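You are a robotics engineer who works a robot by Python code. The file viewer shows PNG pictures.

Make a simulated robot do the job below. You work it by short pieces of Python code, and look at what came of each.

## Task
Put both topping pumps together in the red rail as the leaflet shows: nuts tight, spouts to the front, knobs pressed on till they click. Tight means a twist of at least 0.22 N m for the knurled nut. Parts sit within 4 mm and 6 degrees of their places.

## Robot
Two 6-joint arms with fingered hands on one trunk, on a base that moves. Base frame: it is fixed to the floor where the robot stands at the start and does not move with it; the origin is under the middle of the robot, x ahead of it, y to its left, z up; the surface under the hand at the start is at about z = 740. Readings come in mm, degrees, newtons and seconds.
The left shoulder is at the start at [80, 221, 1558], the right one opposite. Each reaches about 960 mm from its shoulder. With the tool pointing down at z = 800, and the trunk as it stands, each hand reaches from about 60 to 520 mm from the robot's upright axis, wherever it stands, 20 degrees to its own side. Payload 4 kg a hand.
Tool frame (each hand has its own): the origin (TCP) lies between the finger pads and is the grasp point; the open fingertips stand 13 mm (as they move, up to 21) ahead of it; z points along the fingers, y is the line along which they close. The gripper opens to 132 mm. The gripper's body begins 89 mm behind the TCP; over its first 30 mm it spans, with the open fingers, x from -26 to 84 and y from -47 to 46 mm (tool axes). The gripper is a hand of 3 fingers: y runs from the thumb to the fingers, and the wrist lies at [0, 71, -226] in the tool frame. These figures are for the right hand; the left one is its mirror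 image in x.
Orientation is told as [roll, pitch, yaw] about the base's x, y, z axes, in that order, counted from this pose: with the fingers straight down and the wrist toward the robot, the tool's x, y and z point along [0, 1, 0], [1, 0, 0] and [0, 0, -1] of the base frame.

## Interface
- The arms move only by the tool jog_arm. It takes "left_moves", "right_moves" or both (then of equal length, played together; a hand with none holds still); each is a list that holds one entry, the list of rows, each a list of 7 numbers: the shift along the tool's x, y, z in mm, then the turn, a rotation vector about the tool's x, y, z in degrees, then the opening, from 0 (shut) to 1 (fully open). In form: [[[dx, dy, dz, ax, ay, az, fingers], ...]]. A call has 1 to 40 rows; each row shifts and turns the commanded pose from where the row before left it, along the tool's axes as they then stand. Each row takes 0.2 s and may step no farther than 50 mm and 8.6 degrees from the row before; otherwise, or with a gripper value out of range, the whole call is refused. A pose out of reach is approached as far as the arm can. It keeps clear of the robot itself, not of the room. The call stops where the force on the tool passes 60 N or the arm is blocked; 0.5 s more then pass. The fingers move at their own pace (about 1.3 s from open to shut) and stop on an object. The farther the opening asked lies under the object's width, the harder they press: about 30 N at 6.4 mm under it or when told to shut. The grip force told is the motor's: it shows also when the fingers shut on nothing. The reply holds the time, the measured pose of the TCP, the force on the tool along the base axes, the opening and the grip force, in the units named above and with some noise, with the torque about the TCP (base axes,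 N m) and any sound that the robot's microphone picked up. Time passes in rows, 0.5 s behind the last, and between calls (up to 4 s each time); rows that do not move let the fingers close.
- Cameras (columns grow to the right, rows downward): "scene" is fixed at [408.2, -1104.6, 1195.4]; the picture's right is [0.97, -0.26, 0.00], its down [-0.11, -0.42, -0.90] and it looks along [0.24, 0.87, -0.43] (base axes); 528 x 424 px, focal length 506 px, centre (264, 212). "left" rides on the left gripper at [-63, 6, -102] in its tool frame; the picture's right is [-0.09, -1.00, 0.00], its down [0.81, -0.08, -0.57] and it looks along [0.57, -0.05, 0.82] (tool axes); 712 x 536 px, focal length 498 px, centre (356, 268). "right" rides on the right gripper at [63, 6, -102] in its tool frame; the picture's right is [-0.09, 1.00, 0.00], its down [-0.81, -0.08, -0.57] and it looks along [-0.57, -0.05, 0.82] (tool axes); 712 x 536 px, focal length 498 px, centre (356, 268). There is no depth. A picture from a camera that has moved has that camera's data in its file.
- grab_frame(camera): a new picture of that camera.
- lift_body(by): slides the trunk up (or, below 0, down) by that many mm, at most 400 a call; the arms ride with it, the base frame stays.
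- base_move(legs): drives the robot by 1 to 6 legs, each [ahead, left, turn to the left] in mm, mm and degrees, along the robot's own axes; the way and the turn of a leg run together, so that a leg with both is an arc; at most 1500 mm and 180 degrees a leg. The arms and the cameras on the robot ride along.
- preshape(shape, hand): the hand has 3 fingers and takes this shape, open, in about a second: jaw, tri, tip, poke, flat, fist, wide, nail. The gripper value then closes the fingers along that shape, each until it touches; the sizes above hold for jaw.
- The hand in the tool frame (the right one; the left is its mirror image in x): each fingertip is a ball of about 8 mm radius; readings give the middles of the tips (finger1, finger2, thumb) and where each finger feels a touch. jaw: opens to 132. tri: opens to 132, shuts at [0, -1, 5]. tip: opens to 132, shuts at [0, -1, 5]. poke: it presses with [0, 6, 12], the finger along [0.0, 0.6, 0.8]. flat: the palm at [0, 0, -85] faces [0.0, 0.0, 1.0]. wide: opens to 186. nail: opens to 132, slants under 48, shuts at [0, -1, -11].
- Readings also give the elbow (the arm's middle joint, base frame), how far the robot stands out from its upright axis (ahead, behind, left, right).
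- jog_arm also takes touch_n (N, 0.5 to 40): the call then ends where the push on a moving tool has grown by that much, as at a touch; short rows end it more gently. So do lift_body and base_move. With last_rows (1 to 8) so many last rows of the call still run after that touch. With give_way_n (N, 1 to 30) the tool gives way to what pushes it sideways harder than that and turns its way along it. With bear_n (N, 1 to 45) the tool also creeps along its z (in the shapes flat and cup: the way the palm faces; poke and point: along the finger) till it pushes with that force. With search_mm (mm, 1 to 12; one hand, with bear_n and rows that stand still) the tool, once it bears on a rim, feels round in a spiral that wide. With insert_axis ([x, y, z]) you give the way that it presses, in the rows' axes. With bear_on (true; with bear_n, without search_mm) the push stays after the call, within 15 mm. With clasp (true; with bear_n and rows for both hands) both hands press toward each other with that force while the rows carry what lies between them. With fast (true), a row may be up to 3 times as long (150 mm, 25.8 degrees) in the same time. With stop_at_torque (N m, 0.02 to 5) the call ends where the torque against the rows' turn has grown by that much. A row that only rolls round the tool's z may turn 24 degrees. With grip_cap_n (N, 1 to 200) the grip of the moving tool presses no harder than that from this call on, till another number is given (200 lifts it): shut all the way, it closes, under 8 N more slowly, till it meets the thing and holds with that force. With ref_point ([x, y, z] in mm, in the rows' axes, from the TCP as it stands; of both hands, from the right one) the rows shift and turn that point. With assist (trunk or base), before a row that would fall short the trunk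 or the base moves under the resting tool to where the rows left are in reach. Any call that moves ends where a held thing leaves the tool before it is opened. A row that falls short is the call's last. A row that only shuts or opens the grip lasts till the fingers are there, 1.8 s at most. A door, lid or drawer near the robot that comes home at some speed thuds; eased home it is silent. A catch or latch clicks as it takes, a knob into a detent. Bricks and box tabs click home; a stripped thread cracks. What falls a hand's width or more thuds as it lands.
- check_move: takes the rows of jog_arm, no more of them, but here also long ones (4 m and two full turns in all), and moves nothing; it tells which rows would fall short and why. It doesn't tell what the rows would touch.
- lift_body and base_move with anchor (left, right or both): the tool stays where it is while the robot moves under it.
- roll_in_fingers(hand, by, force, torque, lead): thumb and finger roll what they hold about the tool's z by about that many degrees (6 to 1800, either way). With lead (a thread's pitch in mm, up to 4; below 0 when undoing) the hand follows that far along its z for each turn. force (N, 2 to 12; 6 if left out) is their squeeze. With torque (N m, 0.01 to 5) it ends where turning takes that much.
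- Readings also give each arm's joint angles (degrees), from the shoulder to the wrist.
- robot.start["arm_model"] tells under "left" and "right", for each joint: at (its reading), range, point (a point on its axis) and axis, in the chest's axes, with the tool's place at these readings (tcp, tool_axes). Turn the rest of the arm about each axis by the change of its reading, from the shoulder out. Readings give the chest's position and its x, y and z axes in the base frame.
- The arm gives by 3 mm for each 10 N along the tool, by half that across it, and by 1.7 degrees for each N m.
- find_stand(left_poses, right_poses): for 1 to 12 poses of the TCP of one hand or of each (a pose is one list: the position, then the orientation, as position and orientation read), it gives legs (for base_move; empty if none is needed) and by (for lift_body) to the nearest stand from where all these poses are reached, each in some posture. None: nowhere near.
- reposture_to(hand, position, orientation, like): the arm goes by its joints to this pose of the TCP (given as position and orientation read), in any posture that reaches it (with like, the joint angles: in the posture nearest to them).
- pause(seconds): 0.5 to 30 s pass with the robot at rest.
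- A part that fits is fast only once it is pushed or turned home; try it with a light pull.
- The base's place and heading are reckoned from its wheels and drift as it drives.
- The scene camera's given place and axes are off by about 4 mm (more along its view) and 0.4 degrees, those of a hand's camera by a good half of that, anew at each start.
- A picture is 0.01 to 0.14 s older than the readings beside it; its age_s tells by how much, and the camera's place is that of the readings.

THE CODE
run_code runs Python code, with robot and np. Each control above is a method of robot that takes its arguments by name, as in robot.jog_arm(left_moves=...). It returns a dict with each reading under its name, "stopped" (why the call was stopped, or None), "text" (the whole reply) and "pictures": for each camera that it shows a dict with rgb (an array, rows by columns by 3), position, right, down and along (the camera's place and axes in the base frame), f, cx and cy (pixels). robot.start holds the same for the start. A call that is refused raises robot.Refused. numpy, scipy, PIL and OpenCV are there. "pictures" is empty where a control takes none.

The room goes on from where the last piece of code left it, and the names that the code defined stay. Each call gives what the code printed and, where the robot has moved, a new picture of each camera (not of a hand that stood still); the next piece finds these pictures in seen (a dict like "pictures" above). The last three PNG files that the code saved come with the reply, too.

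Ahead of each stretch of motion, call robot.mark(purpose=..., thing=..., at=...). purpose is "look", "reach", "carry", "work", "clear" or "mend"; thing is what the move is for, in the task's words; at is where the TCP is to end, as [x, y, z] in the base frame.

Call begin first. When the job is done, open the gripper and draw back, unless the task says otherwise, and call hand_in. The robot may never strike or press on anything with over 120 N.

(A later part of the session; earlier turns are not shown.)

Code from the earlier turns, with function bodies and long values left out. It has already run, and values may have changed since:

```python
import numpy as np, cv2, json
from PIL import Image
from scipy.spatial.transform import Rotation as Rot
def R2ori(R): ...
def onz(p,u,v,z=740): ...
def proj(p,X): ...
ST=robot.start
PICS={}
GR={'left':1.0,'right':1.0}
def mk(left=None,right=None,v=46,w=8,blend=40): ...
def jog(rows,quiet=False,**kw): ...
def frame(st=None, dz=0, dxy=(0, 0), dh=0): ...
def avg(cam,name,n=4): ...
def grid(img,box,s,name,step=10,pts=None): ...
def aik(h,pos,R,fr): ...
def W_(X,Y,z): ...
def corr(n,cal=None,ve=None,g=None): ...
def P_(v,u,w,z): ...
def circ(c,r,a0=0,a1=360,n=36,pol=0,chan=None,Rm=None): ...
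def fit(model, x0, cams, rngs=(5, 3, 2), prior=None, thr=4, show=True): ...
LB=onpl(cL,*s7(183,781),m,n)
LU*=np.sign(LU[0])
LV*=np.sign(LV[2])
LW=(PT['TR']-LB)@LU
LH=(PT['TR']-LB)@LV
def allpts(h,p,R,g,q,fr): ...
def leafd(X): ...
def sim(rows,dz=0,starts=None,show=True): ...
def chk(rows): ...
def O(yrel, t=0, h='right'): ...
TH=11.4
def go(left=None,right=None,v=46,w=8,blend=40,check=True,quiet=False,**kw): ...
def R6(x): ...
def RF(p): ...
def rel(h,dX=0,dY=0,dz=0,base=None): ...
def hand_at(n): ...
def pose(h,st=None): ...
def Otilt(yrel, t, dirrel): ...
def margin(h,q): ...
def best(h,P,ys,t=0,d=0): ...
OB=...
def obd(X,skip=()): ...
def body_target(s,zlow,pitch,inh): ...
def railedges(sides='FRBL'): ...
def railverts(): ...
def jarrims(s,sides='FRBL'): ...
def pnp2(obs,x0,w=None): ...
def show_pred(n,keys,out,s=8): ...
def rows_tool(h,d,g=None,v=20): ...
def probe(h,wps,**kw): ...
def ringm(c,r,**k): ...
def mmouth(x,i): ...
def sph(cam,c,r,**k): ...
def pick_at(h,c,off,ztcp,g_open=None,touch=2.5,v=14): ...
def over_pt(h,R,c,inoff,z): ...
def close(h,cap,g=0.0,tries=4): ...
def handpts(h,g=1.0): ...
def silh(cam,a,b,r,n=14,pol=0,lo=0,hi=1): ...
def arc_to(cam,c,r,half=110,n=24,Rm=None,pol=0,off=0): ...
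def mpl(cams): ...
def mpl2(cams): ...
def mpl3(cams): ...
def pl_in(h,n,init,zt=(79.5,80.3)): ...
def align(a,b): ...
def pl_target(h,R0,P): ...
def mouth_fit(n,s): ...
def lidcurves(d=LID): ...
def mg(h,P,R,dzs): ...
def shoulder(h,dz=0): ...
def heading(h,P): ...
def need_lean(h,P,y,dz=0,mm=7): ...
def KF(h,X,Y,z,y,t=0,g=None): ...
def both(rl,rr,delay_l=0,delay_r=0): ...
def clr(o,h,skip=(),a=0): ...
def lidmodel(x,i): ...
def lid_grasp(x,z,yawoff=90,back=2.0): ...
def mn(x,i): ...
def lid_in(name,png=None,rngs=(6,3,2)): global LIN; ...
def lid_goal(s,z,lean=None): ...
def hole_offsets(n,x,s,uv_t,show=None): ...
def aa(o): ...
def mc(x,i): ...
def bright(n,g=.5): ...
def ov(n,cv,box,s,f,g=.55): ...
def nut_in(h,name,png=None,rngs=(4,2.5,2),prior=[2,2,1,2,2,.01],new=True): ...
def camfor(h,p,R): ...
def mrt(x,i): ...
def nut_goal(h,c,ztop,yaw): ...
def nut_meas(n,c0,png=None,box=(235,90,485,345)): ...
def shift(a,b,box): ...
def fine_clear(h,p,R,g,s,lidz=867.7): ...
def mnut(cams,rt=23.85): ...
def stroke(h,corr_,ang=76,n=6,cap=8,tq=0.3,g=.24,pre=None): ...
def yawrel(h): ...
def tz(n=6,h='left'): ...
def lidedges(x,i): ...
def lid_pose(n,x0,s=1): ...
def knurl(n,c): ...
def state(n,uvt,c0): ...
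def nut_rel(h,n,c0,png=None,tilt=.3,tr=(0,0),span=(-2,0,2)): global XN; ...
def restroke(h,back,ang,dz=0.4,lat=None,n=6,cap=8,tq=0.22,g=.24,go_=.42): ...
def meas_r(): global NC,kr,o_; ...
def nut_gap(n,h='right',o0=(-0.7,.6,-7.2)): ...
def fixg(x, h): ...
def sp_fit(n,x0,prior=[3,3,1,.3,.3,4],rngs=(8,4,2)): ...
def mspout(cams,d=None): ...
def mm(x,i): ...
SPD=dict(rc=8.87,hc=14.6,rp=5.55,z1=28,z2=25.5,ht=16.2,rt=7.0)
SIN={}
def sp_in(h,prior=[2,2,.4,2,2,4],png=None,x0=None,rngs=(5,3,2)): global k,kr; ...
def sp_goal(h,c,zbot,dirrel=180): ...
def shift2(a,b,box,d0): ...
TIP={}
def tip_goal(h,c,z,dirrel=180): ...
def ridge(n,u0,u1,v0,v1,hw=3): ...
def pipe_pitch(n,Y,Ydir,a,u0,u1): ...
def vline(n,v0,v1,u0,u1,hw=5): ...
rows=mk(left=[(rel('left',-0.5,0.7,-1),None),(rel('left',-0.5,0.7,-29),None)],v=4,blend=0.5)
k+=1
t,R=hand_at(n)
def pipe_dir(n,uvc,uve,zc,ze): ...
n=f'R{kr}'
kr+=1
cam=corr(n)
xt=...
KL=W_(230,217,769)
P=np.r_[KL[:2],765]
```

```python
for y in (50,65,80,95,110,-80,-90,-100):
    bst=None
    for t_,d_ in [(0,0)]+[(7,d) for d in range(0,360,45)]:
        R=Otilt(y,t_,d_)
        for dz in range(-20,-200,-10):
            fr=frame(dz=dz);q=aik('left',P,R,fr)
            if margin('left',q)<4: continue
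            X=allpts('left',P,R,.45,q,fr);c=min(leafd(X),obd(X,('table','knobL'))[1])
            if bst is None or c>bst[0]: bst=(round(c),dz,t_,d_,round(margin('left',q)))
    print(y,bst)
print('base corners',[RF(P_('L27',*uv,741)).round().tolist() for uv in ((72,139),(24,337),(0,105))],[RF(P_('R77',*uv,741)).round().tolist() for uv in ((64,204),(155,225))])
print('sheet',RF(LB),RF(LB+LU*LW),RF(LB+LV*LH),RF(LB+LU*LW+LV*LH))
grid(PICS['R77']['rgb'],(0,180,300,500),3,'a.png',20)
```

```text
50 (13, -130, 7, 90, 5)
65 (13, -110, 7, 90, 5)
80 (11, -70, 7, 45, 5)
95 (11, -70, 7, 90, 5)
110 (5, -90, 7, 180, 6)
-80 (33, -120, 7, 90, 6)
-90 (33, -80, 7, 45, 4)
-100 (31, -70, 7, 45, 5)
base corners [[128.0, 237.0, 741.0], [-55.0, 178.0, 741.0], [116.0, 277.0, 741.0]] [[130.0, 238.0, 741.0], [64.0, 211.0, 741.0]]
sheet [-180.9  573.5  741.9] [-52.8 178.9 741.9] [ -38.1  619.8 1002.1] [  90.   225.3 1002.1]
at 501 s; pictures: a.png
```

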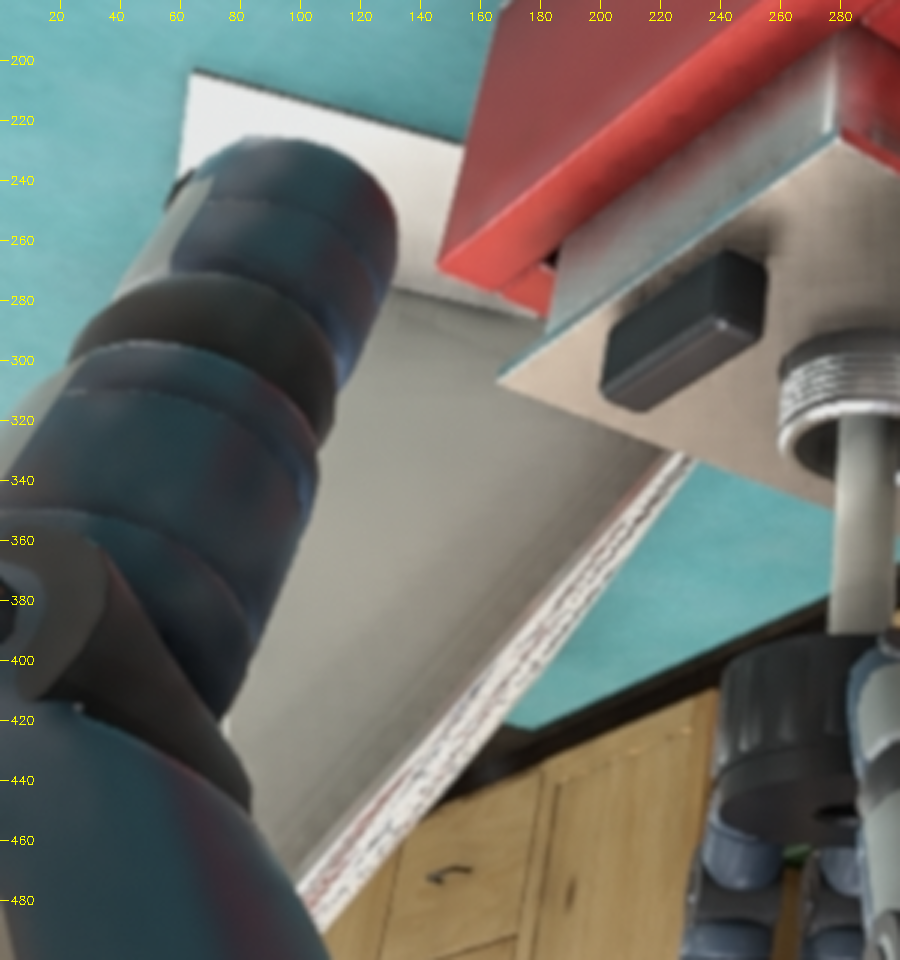

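```python
import inspect
names=['upd','pose','rel','yawrel','W_','RF','O','Otilt','Olook','KF','heading','need_lean','mg','best','align','hand_for','mk','both','fixg','sim','aa','clr','held','obd','leafd','chk','probe','jog','go','grip','close','down_axis','brief','avg','corr','hand_at','onz','P_','T_','proj','camfor','grid','bright','ov','over','circ','arc_to','silh','fit','shift','shift2','tip_goal','sp_in','mspout','pipe_dir','lidedges']
avg('scene','S23',4);avg('left',f'L{k}',4);avg('right',f'R{kr}',4)
Image.fromarray(cv2.resize(PICS['S23']['rgb'],None,fx=2,fy=2,interpolation=cv2.INTER_CUBIC)).save('a.png')
Image.fromarray(bright(f'L{k}',.7)).save('b.png');Image.fromarray(bright(f'R{kr}',.7)).save('c.png')
print(k,kr);k+=1;kr+=1
```

```text
65 112
at 501 s; pictures: a.png, b.png, c.png
```

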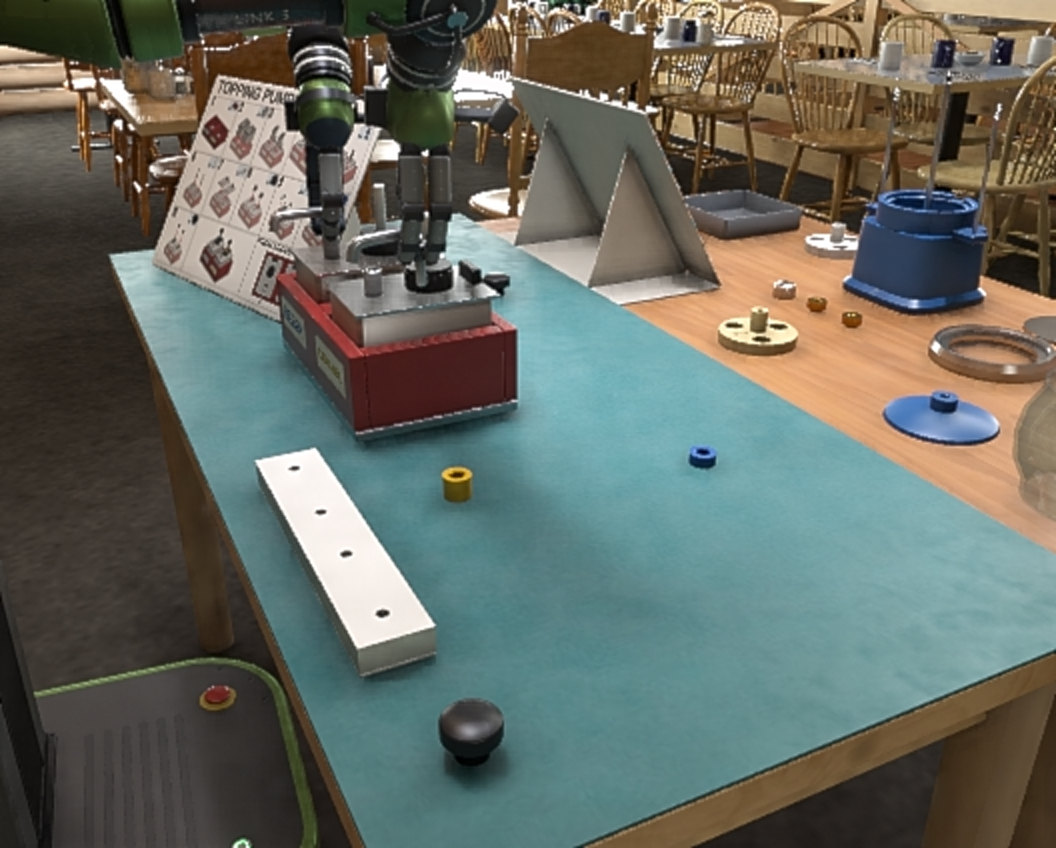

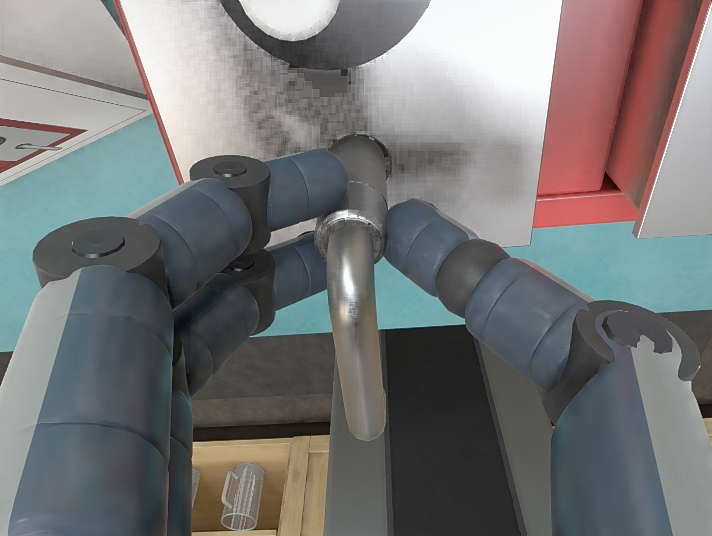

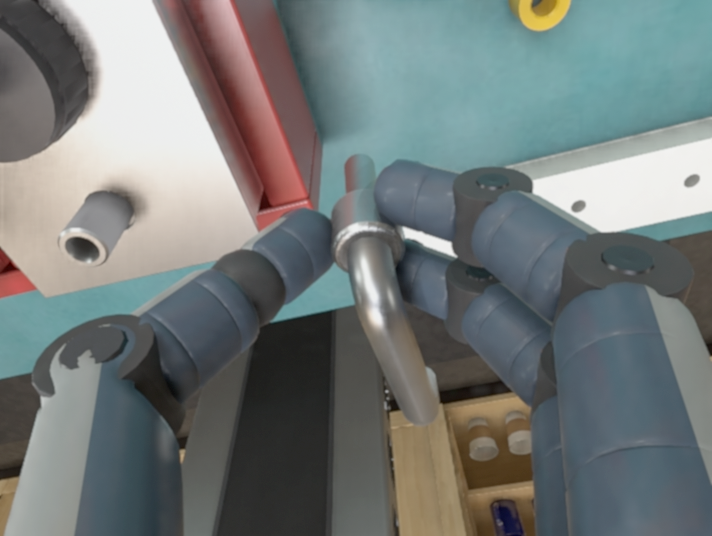

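```python
print('shoulders',RF(shoulder('left')),RF(shoulder('right')))
print(ST['text'])
for dz in (0,-80):
  for P in [(-40,72,980),(-110,200,980),(-60,160,1000),(20,100,990),(100,60,970),(150,60,930),(180,100,900),(200,150,860)]:
    Pw=W_(*P);hd=heading('left',Pw)
    print(dz,P,'hd',round(hd),[int(need_lean('left',Pw,y,dz)) for y in (80,50,20,-10,-40,-70,-100,-130,-160)])
```

```text
shoulders [-275.9  229.2 1555.4] [-317.1 -210.4 1555.7]
t: 500.9
left_position: [483.4, 23.5, 905.9]
left_orientation: [2.9, -0.6, 90.6]
left_force: [-1.0, -1.0, -0.4]
left_torque: [-0.01, 0.01, -0.02]
left_grip_width: 12.9
left_gripper_force: 9.5
left_shape: tip
left_fingertips: [[-12.2, 12.9, 3.4], [11.6, 11.8, 5.8], [-0.1, -11.3, 2.7]]
left_touch: [[-6.9, 8.6, 4.8], [6.7, 8.5, 3.3], [-0.2, -4.3, 3.4]]
left_joint angles: [-14.0, -14.6, 0.0, 102.8, 39.3, -84.8, 96.7]
left_elbow: [141.3, 139.6, 1185.9]
right_position: [541.9, -217.2, 945.7]
right_orientation: [-3.9, -0.5, -88.6]
right_force: [-0.5, -0.6, -0.2]
right_torque: [-0.01, -0.02, 0.0]
right_grip_width: 11.1
right_gripper_force: 6.4
right_shape: tri
right_fingertips: [[12.0, 12.9, 5.5], [-11.7, 12.0, 5.4], [-0.1, -13.0, 4.4]]
right_touch: [[6.6, 9.2, 4.9], [-6.2, 7.8, 3.6], [0.0, -6.5, 3.8]]
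right_joint angles: [1.9, -12.4, 0.0, 107.5, 39.8, -94.7, 97.4]
right_elbow: [201.6, -310.4, 1182.8]
left joints allow a turn about the tool's z of: [50.0, -60.0]
trunk travel left (down, up): [-808.0, 32.0]
robot x, y, heading: [141.2, -98.7, 5.9]
stands out: [485.0, 289.0, 308.0, 295.0]
chest position: [163.8, -96.5, 1556.5]
chest axes: [[0.9943, 0.1053, -0.0145], [-0.1053, 0.9944, 0.0001], [0.0144, 0.0014, 0.9999]]
stopped in row 10 (left hand): the force on the tool changed by as much as was asked; the commanded pose now lies on the row's line, as far along as the tool got
0 (-40, 72, 980) hd -34 [0, 5, 23, 30, 31, 27, 16, 0, 0]
0 (-110, 200, 980) hd -10 [0, 19, 24, 25, 24, 19, 0, 0, 0]
0 (-60, 160, 1000) hd -18 [0, 19, 28, 31, 30, 25, 9, 0, 0]
0 (20, 100, 990) hd -24 [0, 13, 28, 33, 33, 27, 11, 0, 0]
0 (100, 60, 970) hd -24 [0, 6, 25, 32, 31, 24, 4, 0, 0]
0 (150, 60, 930) hd -22 [0, 0, 16, 24, 23, 13, 0, 0, 0]
0 (180, 100, 900) hd -16 [0, 0, 9, 17, 14, 0, 0, 0, 0]
0 (200, 150, 860) hd -9 [0, 2, 7, 9, 7, 2, 0, 0, 0]
-80 (-40, 72, 980) hd -34 [0, 18, 34, 40, 41, 38, 28, 7, 0]
-80 (-110, 200, 980) hd -10 [34, 99, 99, 99, 99, 99, 34, 27, 25]
-80 (-60, 160, 1000) hd -18 [10, 99, 99, 99, 99, 99, 41, 0, 31]
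-80 (20, 100, 990) hd -24 [2, 25, 39, 43, 43, 37, 23, 0, 0]
-80 (100, 60, 970) hd -24 [0, 20, 36, 42, 42, 35, 19, 0, 0]
-80 (150, 60, 930) hd -22 [0, 13, 31, 37, 36, 28, 7, 0, 0]
-80 (180, 100, 900) hd -16 [0, 11, 27, 33, 30, 19, 0, 0, 0]
-80 (200, 150, 860) hd -9 [0, 5, 21, 26, 21, 3, 0, 0, 0]
at 501 s; pictures: none, as the robot has not moved
```

```python
n='R112';t,R=hand_at(n);cam=corr(n)
print(TIP['right'][0],SIN['right'][0],(SIN['right'][1][:,2]*57.3),(TIP['right'][1][:,2]*57.3))
LS=np.linalg.norm(TIP['right'][0]-SIN['right'][0]);print(LS)
def mspout2(cams,L=20.8):
    m0=mspout(cams)
    def m(x,i):
        c=cams[i];Rm=R6(x);p=np.array(x[:3]);ax=Rm[:,2]
        return m0(x,i)+silh(c,p-ax*(L-2),p-ax*9,4.55,n=10)+[arc_to(c,p-ax*(L-.5),4.55,60,12,Rm)]
    return m
x0=np.r_[t+R@SIN['right'][0],Rot.from_matrix(R@SIN['right'][1]).as_euler('xyz',degrees=True)]
a=ov(n,mspout2([cam])(x0,0),(310,135,460,445),3.3,None,.8)
x=fit(mspout2([cam]),x0,[cam],rngs=(7,4,2),prior=[2,2,.5,4,4,4],thr=2.5)
print(RF(x0[:3]),x0[3:],RF(x[:3]),x[3:])
b=ov(n,mspout2([cam])(x,0),(310,135,460,445),3.3,None,.8)
c=ov(n,[],(310,135,460,445),3.3,None,.8)
Image.fromarray(np.hstack([a,b,c])).save('a.png')
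```

```text
[ 3.3  2.1 35.4] [-0.7  2.1 15. ] [ -1.4   2.6 -57.2] [ -2.8   0.7 -57.2]
20.832285294603693
fit [ 541.35 -219.95  930.19   -1.93    0.68 -166.58] n 103 med 0.44
[ -30.3 -179.9  930.4] [  -2.5   -2.2 -168.5] [ -30.1 -179.9  930.2] [  -1.9    0.7 -166.6]
at 501 s; pictures: a.png
```

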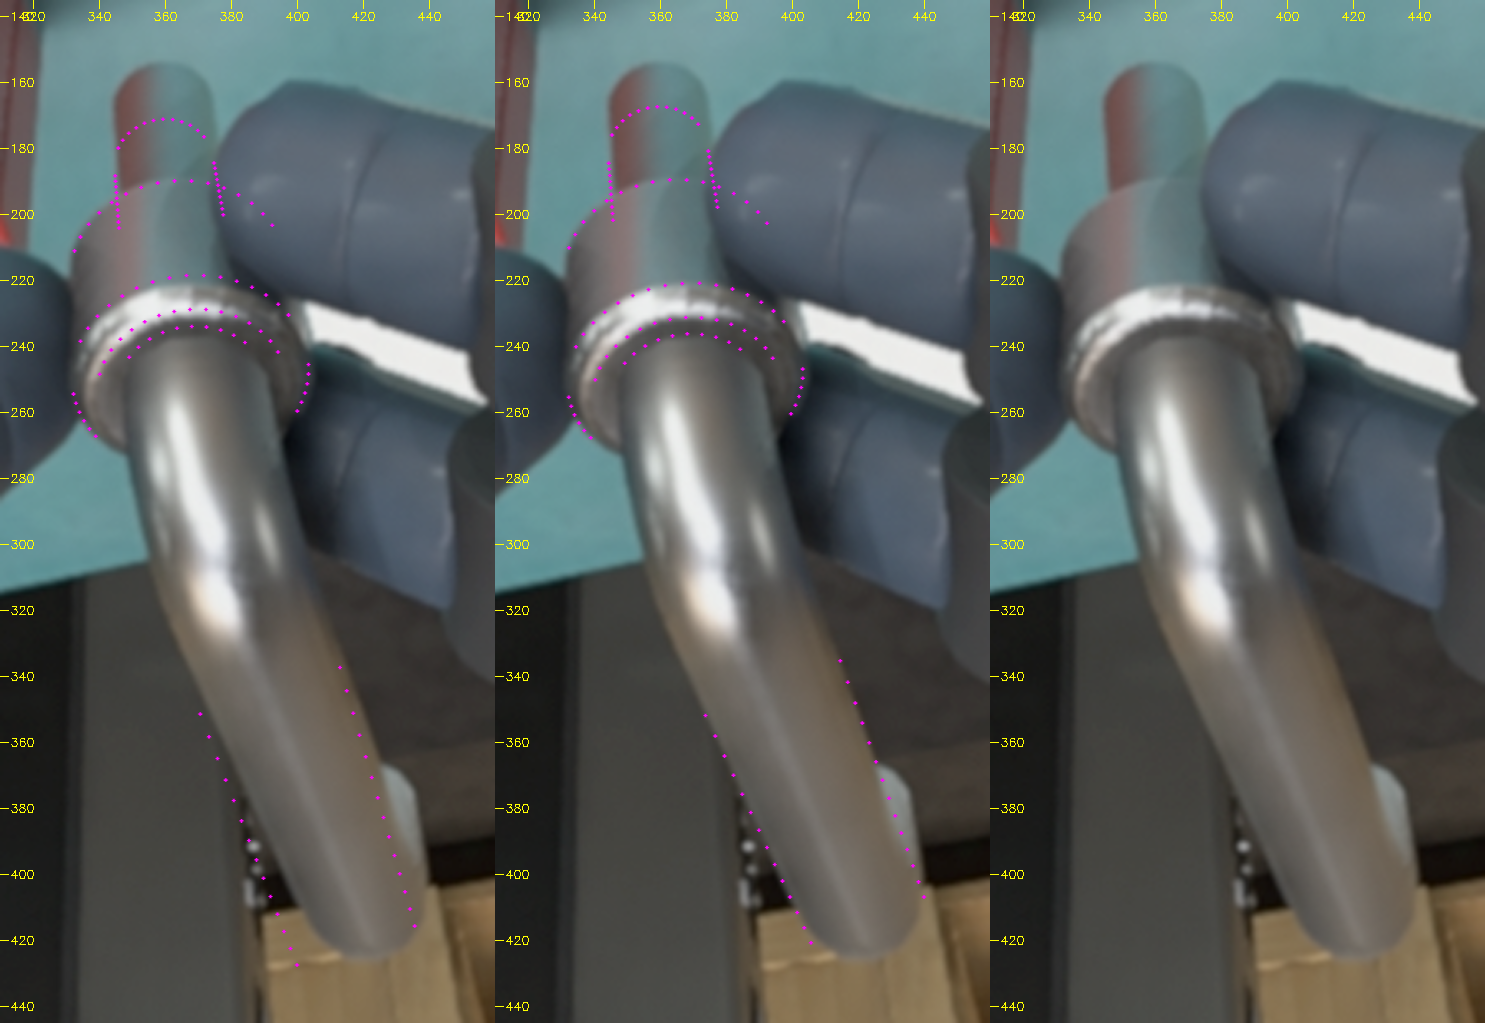

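```python
s_=(102+11.7)/(102+15.3)
D2={k_:v_*s_ for k_,v_ in SPD.items()}
def mspout3(cams,L=24):
    m0=mspout(cams,D2)
    def m(x,i):
        c=cams[i];Rm=R6(x);p=np.array(x[:3]);ax=Rm[:,2];LL=x[6] if len(x)>6 else L
        return m0(x,i)+silh(c,p-ax*(LL-2),p-ax*10,4.45,n=10)+[arc_to(c,p-ax*(LL),4.45,60,12,Rm)]
    return m
o=cam['position'];x1=x.copy();x1[:3]=o+(x[:3]-o)*s_
for L0 in (24,26):
    y=fit(mspout3([cam]),np.r_[x1,L0],[cam],rngs=(7,4,2),prior=[2,2,.3,4,4,4,2],thr=2.5)
    Ry=R6(y);tipw=y[:3]-Ry[:,2]*y[6]
    print('in tool collar',R.T@(y[:3]-t),'tip',R.T@(tipw-t),(R.T@Ry[:,2]*57.3).round(1))
b=ov(n,mspout3([cam])(y,0),(310,135,460,445),3.3,'a.png',.8)
print([n_ for n_ in PICS if n_[0]=='R'][-12:],[n_ for n_ in PICS if n_[0]=='L'][-10:])
```

```text
fit [ 544.64 -220.19  934.89   -1.18    1.06 -166.16   26.94] n 114 med 0.32
in tool collar [ 2.4  2.4 10.3] tip [ 4.7  1.6 37.1] [ -4.8   1.9 -57.1]
fit [ 544.63 -220.18  934.88   -1.16    1.07 -166.14   26.94] n 115 med 0.29
in tool collar [ 2.4  2.4 10.3] tip [ 4.7  1.6 37.1] [ -4.8   1.9 -57.1]
['R101', 'R102', 'R103', 'R104', 'R105', 'R106', 'R107', 'R108', 'R109', 'R110', 'R111', 'R112'] ['L56', 'L57', 'L58', 'L59', 'L60', 'L61', 'L62', 'L63', 'L64', 'L65']
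at 501 s; pictures: a.png
```

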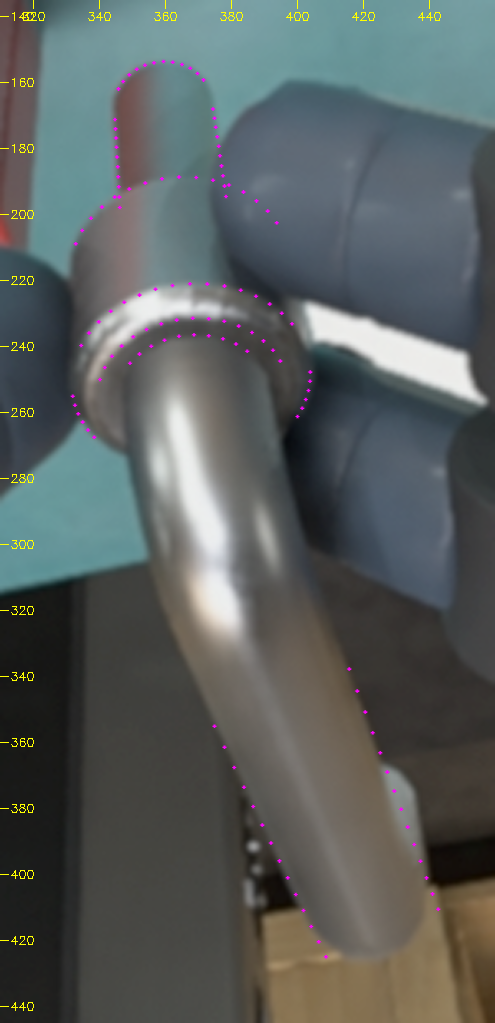

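```python
Rin=R.T@Ry; Rin=align(Rin[:,2],np.array([-5.5,1.6,-57.]))@Rin
TIP['right']=(np.array([4.9,1.7,36.0]),Rin)
Pg,Rg=tip_goal('right',W_(-38.1,-71.8,0),898.5)
print(RF(Pg),R2ori(Rg),mg('right',Pg,Rg,[0,-40,-80]))
for kk in ('spoutL','spoutR'): OB.pop(kk,None)
OB['spL']=(-115,-28,64,84,929)
print(RF(pose('left')[0]),RF(pose('right')[0]))
pl,Rl=pose('left')
GR['left']=0.27
rl=mk(left=[(pl+[0,0,70],Rl,0.27),(W_(-95,215,1000),O(80),0.4)],v=30,blend=25)
GR['left']=0
rr=mk(right=[(Pg+[0,0,12],Rg),(Pg,Rg)],v=20,blend=10)
print(len(rl['left']),len(rr['right']))
rl['left']=[[0,0,0,0,0,0,.27]]*2+rl['left']
rows=both(rl,rr,0,6);rows['left']=fixg(rows['left'],'left')
o=sim(rows);print(aa(o));clr(o,'left',skip=('bodyL',));clr(o,'right')
print([RF(x[0]).round().tolist() for x in o['left']])
print([RF(x[0]+x[1]@TIP['right'][0]).round().tolist() for x in o['right']])
chk(rows)
# later checks: right hand at left rod vs parked left
for dz in (0,-40,-80):
  for yw in (-110,-130,-150,-170):
    P=W_(21.3,72.5,955);q=aik('right',P,O(yw),frame(dz=dz));A=allpts('right',P,O(yw),.3,q,frame(dz=dz))
    Pl=W_(-95,215,1000+dz);ql=aik('left',Pl,O(80),frame(dz=dz));B=allpts('left',Pl,O(80),.4,ql,frame(dz=dz))
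    print(dz,yw,int(margin('right',q)),int(margin('left',ql)),round((np.linalg.norm(A[:,None,:3]-B[None,:,:3],axis=2)-A[:,None,3]-B[None,:,3]).min()),round(leafd(B)),round(leafd(A)))
```

```text
[-38.9 -68.8 934.7] [ -5.5  -1.6 -91. ] [34, 29, 24]
[-39.1  69.9 906.2] [ -28.2 -178.   945.3]
10 8
left margin [29, 29, 28, 25, 22, 18, 16, 13, 9, 5, 2, 1, 1, 1] jump 7 leaflet 105 end q [  21.  -27.  128.   40. -114.   76.]
right margin [20, 20, 20, 20, 20, 20, 21, 23, 25, 27, 30, 32, 34, 34] jump 4 leaflet 231 end q [-20. -12. 106.  36. -80. 116.]
arm-arm 124
[128, 128, 127, 124, 128, 150, 167, 179, 186, 195, 193, 183, 176, 177]
left clear [('spL', 2), ('spL', 2), ('spL', 25), ('spL', 42), ('spL', 70), ('spL', 103), ('spL', 109)]
right clear [('rodR', 48), ('rodR', 48), ('rodR', 48), ('rodR', 42), ('rodR', 31), ('rodR', 32), ('bodyR', 29)]
[[-39.0, 70.0, 906.0], [-39.0, 70.0, 906.0], [-39.0, 70.0, 918.0], [-39.0, 70.0, 940.0], [-40.0, 73.0, 966.0], [-48.0, 93.0, 980.0], [-57.0, 117.0, 984.0], [-67.0, 142.0, 988.0], [-76.0, 167.0, 992.0], [-86.0, 192.0, 996.0], [-92.0, 208.0, 999.0], [-95.0, 215.0, 1000.0], [-95.0, 215.0, 1000.0], [-95.0, 215.0, 1000.0]]
[[-26.0, -180.0, 909.0], [-26.0, -180.0, 909.0], [-26.0, -180.0, 909.0], [-26.0, -180.0, 909.0], [-26.0, -180.0, 909.0], [-26.0, -180.0, 909.0], [-27.0, -172.0, 909.0], [-29.0, -157.0, 909.0], [-31.0, -138.0, 910.0], [-33.0, -119.0, 910.0], [-35.0, -100.0, 910.0], [-37.0, -81.0, 910.0], [-38.0, -72.0, 904.0], [-38.0, -72.0, 898.0]]
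14 rows: left hand would fall short: row 11, 12 (row 11: the arm would meet the robot's body; short by 5.0 mm and 0.0 degrees; no clear posture reaches the last pose from here; it does with the base 71.0 mm ahead and 71.0 to the left; it does with the tool turned by [10.0, 11.0, 0.0] degrees about the base axes; with assist the robot looks for a place from which the rows are in reach)
left fingertips at the last pose, as now bent (base frame): [[411.0, 168.0, 995.0], [387.0, 166.0, 994.0], [399.0, 142.0, 996.0]]
right fingertips at the last pose, as now bent (base frame): [[522.0, -126.0, 928.0], [498.0, -125.0, 930.0], [510.0, -100.0, 929.0]]
0 -110 32 1 89 119 89
0 -130 6 1 91 119 95
0 -150 5 1 85 119 109
0 -170 30 1 74 119 127
-40 -110 29 1 83 99 89
-40 -130 5 1 89 99 95
-40 -150 4 1 92 99 109
-40 -170 28 1 85 99 127
-80 -110 26 1 81 79 89
-80 -130 4 1 94 79 95
-80 -150 3 1 101 79 109
-80 -170 25 1 95 79 127
at 501 s; pictures: scene
```

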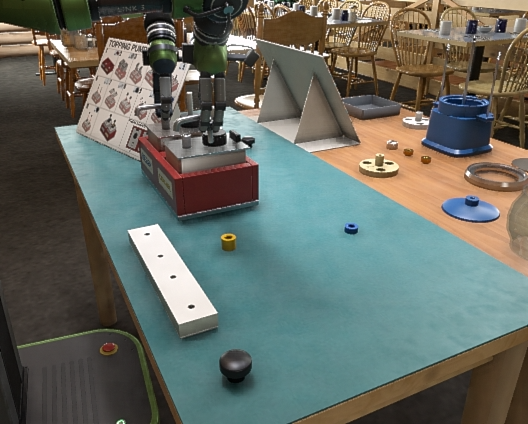

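```python
GR['left']=0.27
rl=mk(left=[(pl+[0,0,62],Rl,0.27),KF('left',-80,212,975,75,12,0.4)],v=30,blend=22)
GR['left']=0
rr=mk(right=[(Pg+[0,0,10],Rg),(Pg,Rg)],v=20,blend=10)
rl['left']=[[0,0,0,0,0,0,.27]]*3+rl['left']
rows=both(rl,rr,0,6);rows['left']=fixg(rows['left'],'left')
o=sim(rows);print(aa(o));clr(o,'left',skip=('bodyL',));clr(o,'right')
print([RF(x[0]).round().tolist() for x in o['left']])
print([RF(x[0]+x[1]@TIP['right'][0]).round().tolist() for x in o['right']])
chk(rows)
```

```text
left margin [29, 29, 29, 28, 25, 21, 20, 19, 17, 14, 12, 11, 11, 11] jump 10 leaflet 96 end q [  23.  -31.  125.   39. -104.   59.]
right margin [20, 20, 20, 20, 20, 20, 21, 23, 25, 27, 30, 32, 34, 34] jump 4 leaflet 231 end q [-20. -12. 106.  36. -80. 116.]
arm-arm 124
[128, 128, 128, 126, 124, 135, 154, 168, 178, 189, 189, 180, 171, 171]
left clear [('spL', 2), ('spL', 2), ('spL', 4), ('spL', 28), ('spL', 50), ('spL', 87), ('spL', 93)]
right clear [('rodR', 48), ('rodR', 48), ('rodR', 48), ('rodR', 42), ('rodR', 31), ('rodR', 31), ('bodyR', 29)]
[[-39.0, 70.0, 906.0], [-39.0, 70.0, 906.0], [-39.0, 70.0, 906.0], [-39.0, 70.0, 919.0], [-39.0, 70.0, 941.0], [-42.0, 79.0, 966.0], [-49.0, 106.0, 970.0], [-57.0, 132.0, 971.0], [-65.0, 159.0, 972.0], [-73.0, 186.0, 974.0], [-78.0, 204.0, 975.0], [-80.0, 212.0, 975.0], [-80.0, 212.0, 975.0], [-80.0, 212.0, 975.0]]
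[[-26.0, -180.0, 909.0], [-26.0, -180.0, 909.0], [-26.0, -180.0, 909.0], [-26.0, -180.0, 909.0], [-26.0, -180.0, 909.0], [-26.0, -180.0, 909.0], [-27.0, -172.0, 909.0], [-29.0, -157.0, 909.0], [-31.0, -138.0, 909.0], [-33.0, -120.0, 909.0], [-35.0, -101.0, 909.0], [-37.0, -82.0, 909.0], [-38.0, -72.0, 904.0], [-38.0, -72.0, 898.0]]
14 rows: left hand would fall short: row 11, 12 (row 11: the arm would meet the robot's body; short by 9.0 mm and 1.0 degrees; no clear posture reaches the last pose from here; it does with the base 71.0 mm ahead and 71.0 to the left; it does with the tool turned by [1.0, 15.0, 1.0] degrees about the base axes; with assist the robot looks for a place from which the rows are in reach)
left fingertips at the last pose, as now bent (base frame): [[428.0, 167.0, 973.0], [405.0, 167.0, 967.0], [414.0, 143.0, 971.0]]
right fingertips at the last pose, as now bent (base frame): [[521.0, -126.0, 928.0], [498.0, -125.0, 930.0], [510.0, -100.0, 929.0]]
at 501 s; pictures: scene
```

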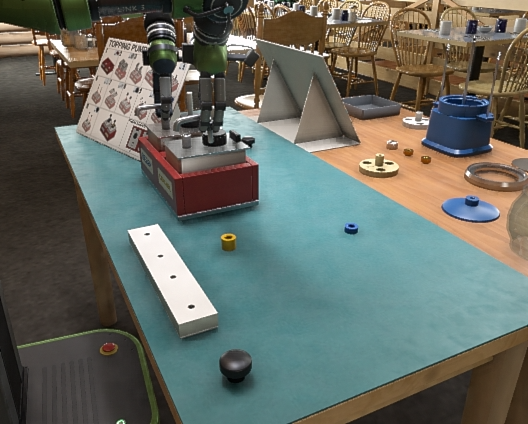

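```python
for P,yw,t_ in [((-70,200,965),85,0),((-60,200,965),80,0),((-60,220,965),90,0),((-50,210,970),80,0),((-70,240,960),100,0),((-60,250,970),90,0),((-40,200,970),80,0)]:
    kf=KF('left',*P,yw,t_,.4)
    s=probe('left',[(pl+[0,0,62],Rl,0.27),kf],v=30,blend=22)
    out=[]
    for dz in (0,-80):
        Pl=kf[0]+[0,0,dz];ql=aik('left',Pl,kf[1],frame(dz=dz));B=allpts('left',Pl,kf[1],.4,ql,frame(dz=dz))
        d=[]
        for yr in (-110,-170):
            Pr=W_(21.3,72.5,955);q=aik('right',Pr,O(yr),frame(dz=dz));A=allpts('right',Pr,O(yr),.3,q,frame(dz=dz))
            d.append(round((np.linalg.norm(A[:,None,:3]-B[None,:,:3],axis=2)-A[:,None,3]-B[None,:,3]).min()))
        out.append((int(margin('left',ql)),round(leafd(B)),d))
    print(P,yw,t_,s[:70],out)
```

```text
(-70, 200, 965) 85 0 every row is in reach [(11, 87, [65, 58]), (11, 47, [56, 72])]
(-60, 200, 965) 80 0 every row is in reach [(8, 77, [57, 56]), (8, 37, [46, 69])]
(-60, 220, 965) 90 0 every row is in reach [(11, 76, [84, 69]), (11, 36, [74, 81])]
(-50, 210, 970) 80 0 every row is in reach [(5, 69, [65, 60]), (5, 29, [52, 71])]
(-70, 240, 960) 100 0 left hand would fall short: row 8, 9, 10 (row 8: the arm would meet th [(14, 81, [93, 88]), (14, 41, [104, 101])]
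(-60, 250, 970) 90 0 every row is in reach [(5, 70, [98, 97]), (5, 30, [103, 106])]
(-40, 200, 970) 80 0 every row is in reach [(7, 63, [54, 47]), (7, 23, [40, 58])]
at 501 s; pictures: scene
```

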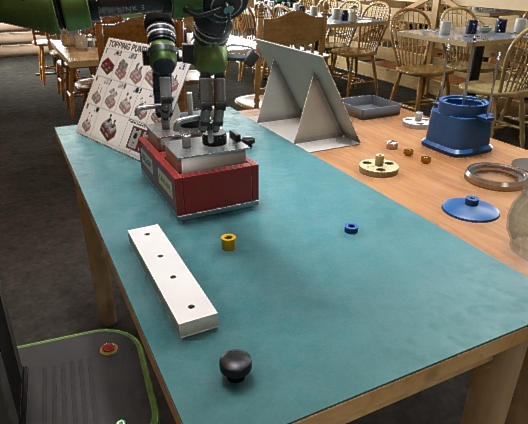

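```python
GR['left']=0.27
PK=KF('left',-68,206,970,86,0,0.4)
rl=mk(left=[(pl+[0,0,62],Rl,0.27),PK],v=30,blend=22)
GR['left']=0
rr=mk(right=[(Pg+[0,0,10],Rg),(Pg,Rg)],v=20,blend=10)
rl['left']=[[0,0,0,0,0,0,.27]]*3+rl['left']
rows=both(rl,rr,0,6);rows['left']=fixg(rows['left'],'left')
if chk(rows):
    robot.mark(purpose='clear',thing='left spout',at=[float(v) for v in PK[0]])
    r=jog({'left':rows['left'][:6]},quiet=True)
    print(r['stopped'],r['left_force'],r['left_grip_width'])
    if not r['stopped']:
        robot.mark(purpose='carry',thing='right spout',at=[float(v) for v in Pg-[0,0,28]])
        r=jog({h:x[6:] for h,x in rows.items()})
```

```text
14 rows: every row is in reach
left fingertips at the last pose, as now bent (base frame): [[438.0, 166.0, 965.0], [414.0, 161.0, 964.0], [429.0, 139.0, 966.0]]
right fingertips at the last pose, as now bent (base frame): [[521.0, -126.0, 928.0], [498.0, -125.0, 930.0], [510.0, -100.0, 929.0]]
None [-1.2, -0.5, -0.3] 35.3
t 505.9 stopped: None
  left [427.4 148.7 968.8] rail [-68.9 204.  968.8] [-0.  -0.3 97.4] F [0.0, 0.3, -0.5] T [0.02, -0.01, -0.02] w 49.3 gf 0.0 q [17, -25, 121, 40, -104, 81]
  right [ 509.6 -112.8  935.6] rail [-40.  -68.6 935.6] [ -5.6  -1.5 -91.1] F [-0.4, -0.3, 0.0] T [0.02, -0.01, 0.01] w 11.4 gf 7.2 q [-20, -12, 106, 36, -80, 116]
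  > right_touch: [[6.6, 8.8, 5.5], [-5.6, 8.6, 4.0], [0.1, -5.7, 3.8]]
at 506 s; pictures: scene, right, left
```

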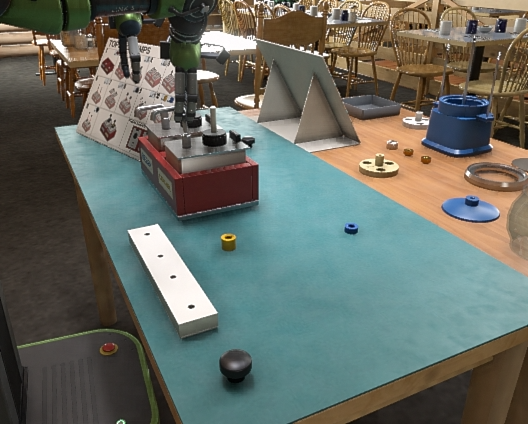

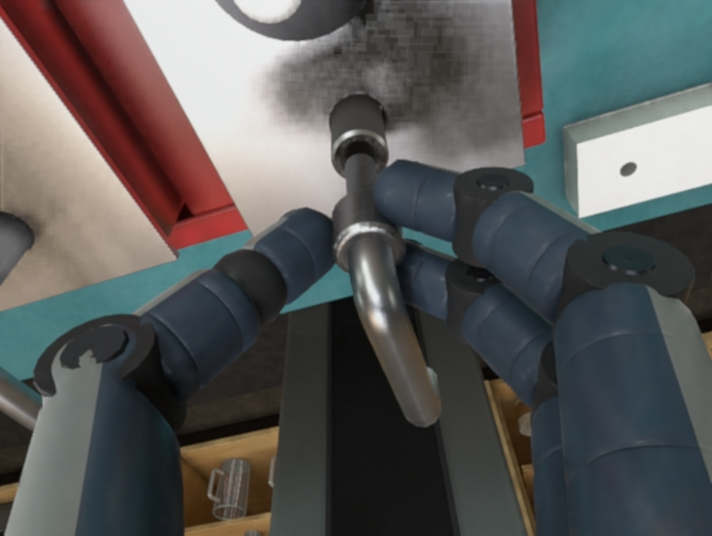

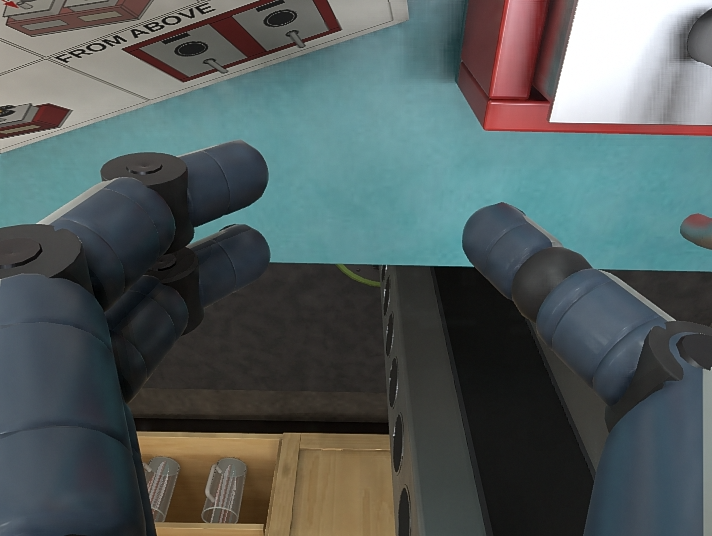

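```python
n=f'R{kr}';kr+=1;avg('right',n,4);t,R=hand_at(n);cam=corr(n)
def mrim(cams):
    def m(x,i):
        c=cams[i];p=np.array(x[:3])
        return [arc_to(c,p,x[3],100,20),arc_to(c,p,x[4],70,14)]+silh(c,p-[0,0,3],p-[0,0,20],x[5],n=8)
    return m
x=fit(mrim([cam]),np.r_[W_(-38.1,-71.8,894.5),8.6,5.9,8.8],[cam],rngs=(6,3,2),prior=[3,3,.05,.5,.5,.5],thr=2.5)
tipw=t+R@TIP['right'][0];print('rim',RF(x[:3]),'tip',RF(tipw),'d',RF(x[:3])-RF(tipw))
Ry=R@TIP['right'][1]
ov(n,mrim([cam])(x,0)+[arc_to(cam,tipw,4.45,80,12,Ry)],(310,80,420,220),7,'a.png',.8)
ov(n,[],(310,80,420,220),7,'b.png',.7);
```

```text
fit [ 510.8  -115.82  894.5     8.43    8.35    8.95] n 52 med 0.2
rim [-39.5 -71.8 894.5] tip [-39.3 -71.5 899.3] d [-0.2 -0.3 -4.8]
at 506 s; pictures: a.png, b.png
```

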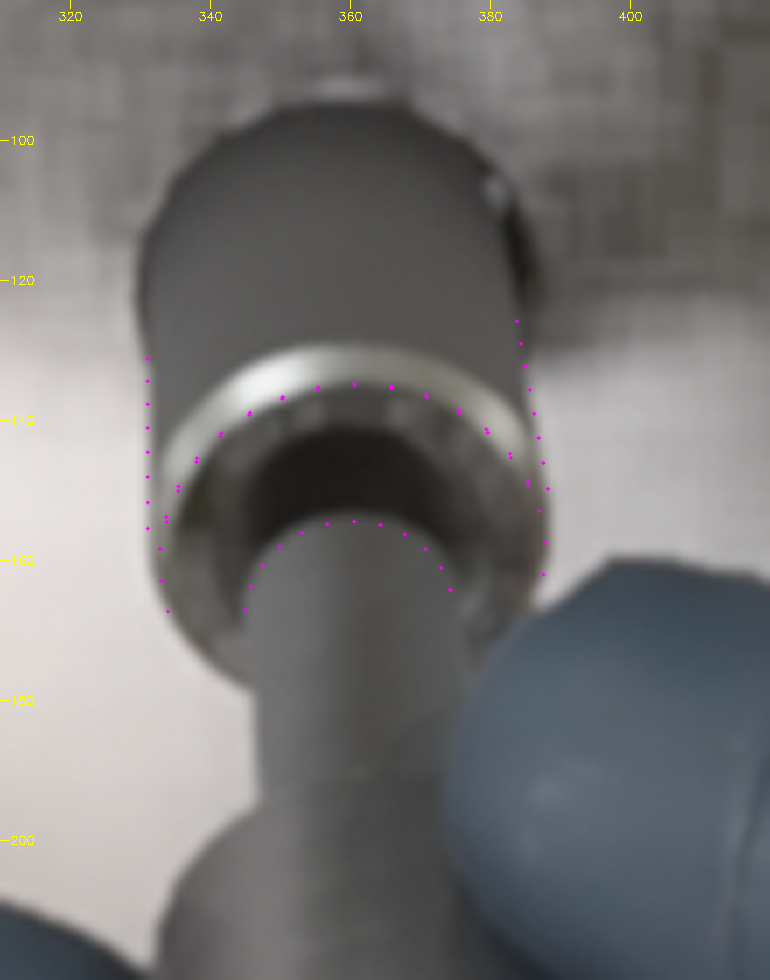

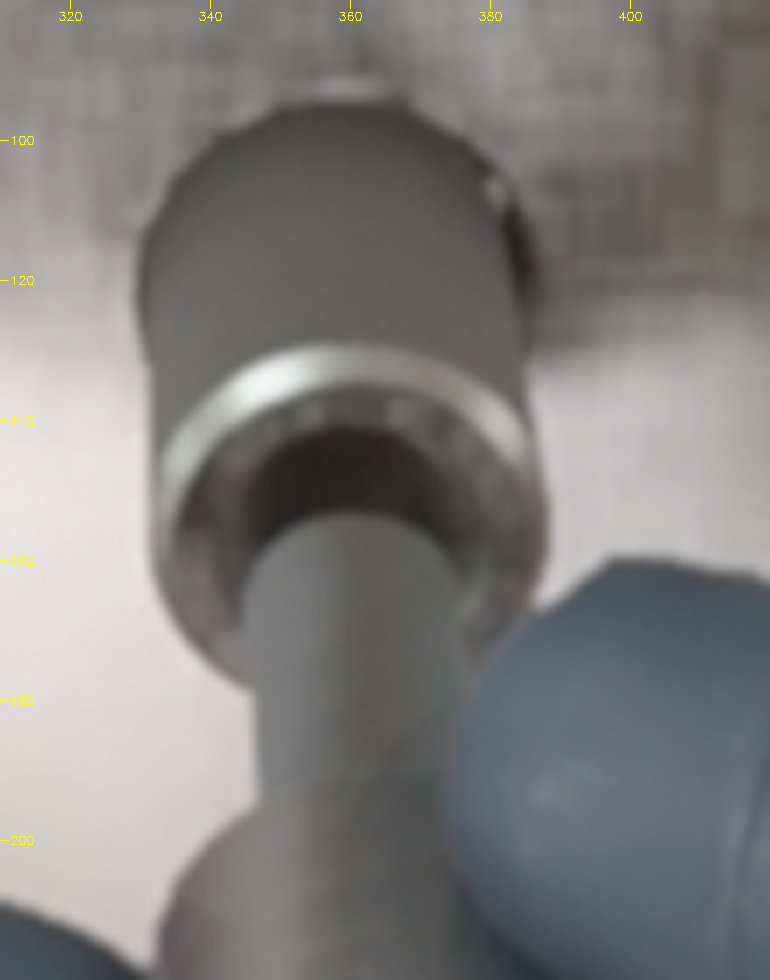

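```python
p,Rr=pose('right')
r=go(right=[(rel('right',-0.3,-0.3,-4),None),(rel('right',-0.3,-0.3,-34),None)],v=4,blend=2,touch_n=2.5)
print('tip z',(pose('right')[0]+pose('right')[1]@TIP['right'][0])[2])
n=f'R{kr}';kr+=1;avg('right',n,4);ov(n,[],(290,100,470,450),3,'a.png',.8);
```

```text
t 508.6 stopped: stopped in row 11 (right hand): the force on the tool changed by as much as was asked; the commanded pose now lies on the row's line, as far along as the tool got
  right [ 509.8 -114.1  905.4] rail [-40.1 -69.9 905.4] [ -5.6  -1.5 -91.1] F [0.4, 1.2, 0.4] T [0.02, -0.03, 0.02] w 11.4 gf 6.8 q [-19, -12, 101, 37, -76, 113]
  > right_touch: [[6.5, 9.1, 5.6], [-6.0, 8.0, 4.0], [-0.7, -5.8, 4.6]]
tip z 869.158897733999
at 509 s; pictures: scene, right, a.png
```

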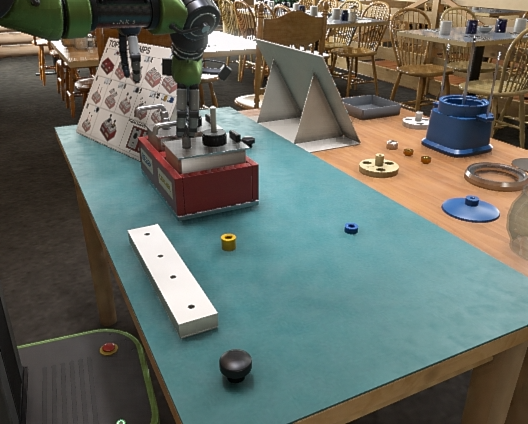

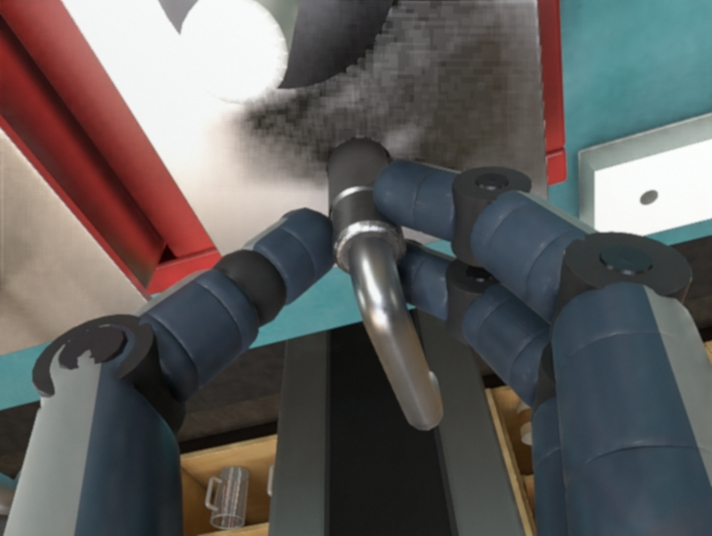

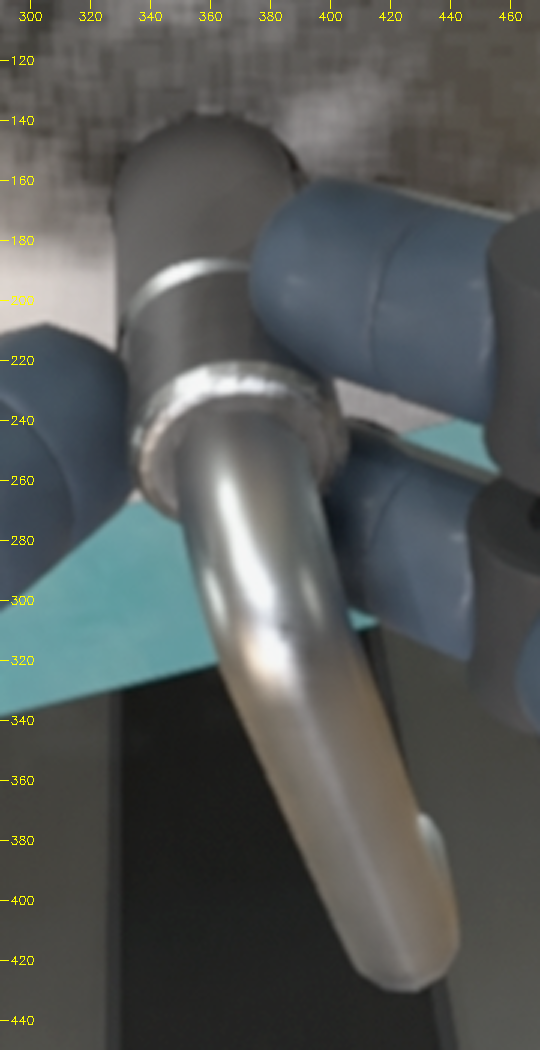

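```python
pipe_dir(n,(369,255),(425,420),909,919)
cam=corr(n);t,R=hand_at(n)
y=fit(mspout3([cam]),np.r_[W_(-39,-72,894.6),0,0,TH+180-360],[cam],rngs=(7,4,2),prior=[2,2,.2,2,2,4],thr=2.5)
print(RF(y[:3]),(y[5]-TH)%360)
# where is the yellow collar, from earlier pictures
for nm in ('R110','R111','R112'):
    print(nm,proj(corr(nm),W_(-37.7,-279.3,760.4)),proj(corr(nm),W_(197,-325,750.5)))
cs=corr('S23')
def mcol(cams,zb=740):
    def m(x,i):
        c=cams[i];p=np.array(x[:3])
        return [circ(p,x[3],n=30),circ(p,x[4],n=20),arc_to(c,np.r_[p[:2],zb],x[3],70,12)]
    return m
a=ov('S23',mcol([cs])(np.r_[W_(-37.7,-279.3,760.4),12.5,6.5],0),(210,222,250,262),14,None,.9)
b=ov('S23',mcol([cs])(np.r_[W_(197,-325,750.5),12.5,6.5],0),(332,210,372,250),14,None,.9)
Image.fromarray(np.hstack([a,b])).save('a.png')
```

```text
R114 [-40.5 -72.9 909. ] [-98.9 -72.3 919. ] dir 179.4
fit [ 514.05 -116.64  897.2    -2.34    2.9  -170.01] n 88 med 0.35
[-36.5 -73.3 897.2] 178.58633896022377
R110 [-471.1 -223.8] [ 7619.6 11860.4]
R111 [544.2   3.3] [  705.9 -1170.6]
R112 [544.2   3.3] [  705.9 -1170.6]
at 509 s; pictures: a.png
```

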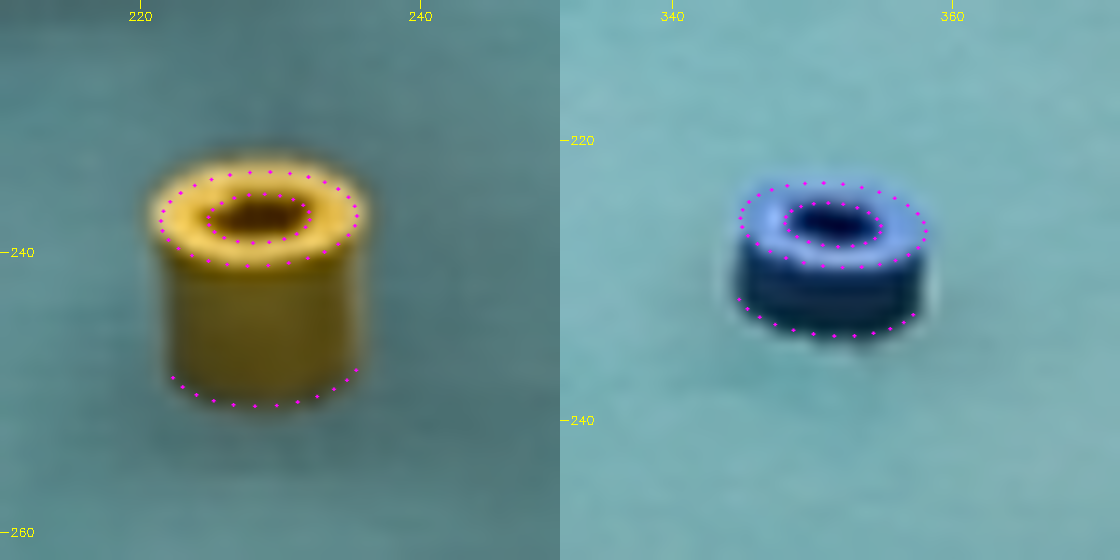

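```python
OB['spR']=(-115,-28,-82,-62,929)
p,Rr=pose('right')
YC=W_(-37.7,-279.3,760.4)
for yw in (-80,-90,-100,-110): print(yw,mg('right',YC,O(yw),[0,-40,-80]),mg('right',W_(21.7,-72.6,970),O(yw),[0,-40,-80]),mg('right',W_(21.7,-72.6,905),O(yw),[0,-40,-80]))
BC=W_(197,-325,750.5)
for yw in (-100,-110,-120,-130,-140,-150,-160,-170): print(yw,'blue',best('right',BC+[0,0,3],[yw]),'| rodL',mg('right',W_(21.3,72.5,965),O(yw),[0,-40,-80,-120]),mg('right',W_(21.3,72.5,903),O(yw),[0,-40,-80,-120]))
KR=W_(-153,-575,760)
print(best('right',KR,[-70,-80,-90,-100,-110,-120,-130,-140]))
```

```text
-80 [25, 20, 14] [18, 13, 8] [26, 21, 16]
-90 [27, 24, 18] [24, 19, 14] [33, 28, 22]
-100 [29, 29, 24] [31, 25, 20] [39, 34, 29]
-110 [31, 35, 30] [37, 32, 26] [46, 41, 35]
-100 blue -100:-130..-340 | rodL [42, 38, 32, 26] [48, 44, 41, 35]
-110 blue -110:-110..-390 | rodL [31, 28, 26, 23] [37, 33, 30, 27]
-120 blue -120:-100..-410 | rodL [19, 17, 15, 13] [23, 21, 18, 16]
-130 blue -130:-90..-410 | rodL [6, 5, 4, 3] [9, 7, 6, 5]
-140 blue -140:-80..-410 | rodL [-6, -6, -6, -7] [-6, -6, -6, -6]
-150 blue -150:-70..-410 | rodL [4, 3, 2, 1] [6, 5, 4, 3]
-160 blue -160:-60..-410 | rodL [17, 15, 13, 12] [21, 19, 16, 14]
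-170 blue -170:-50..-410 | rodL [29, 27, 24, 22] [34, 31, 28, 25]
-70:-60..-80  -80:-50..-90  -90:-50..-90  -100:-50..-100  -110:-40..-120  -120:-30..-140  -130:-30..-170  -140:-20..-210
at 509 s; pictures: none, as the robot has not moved
```

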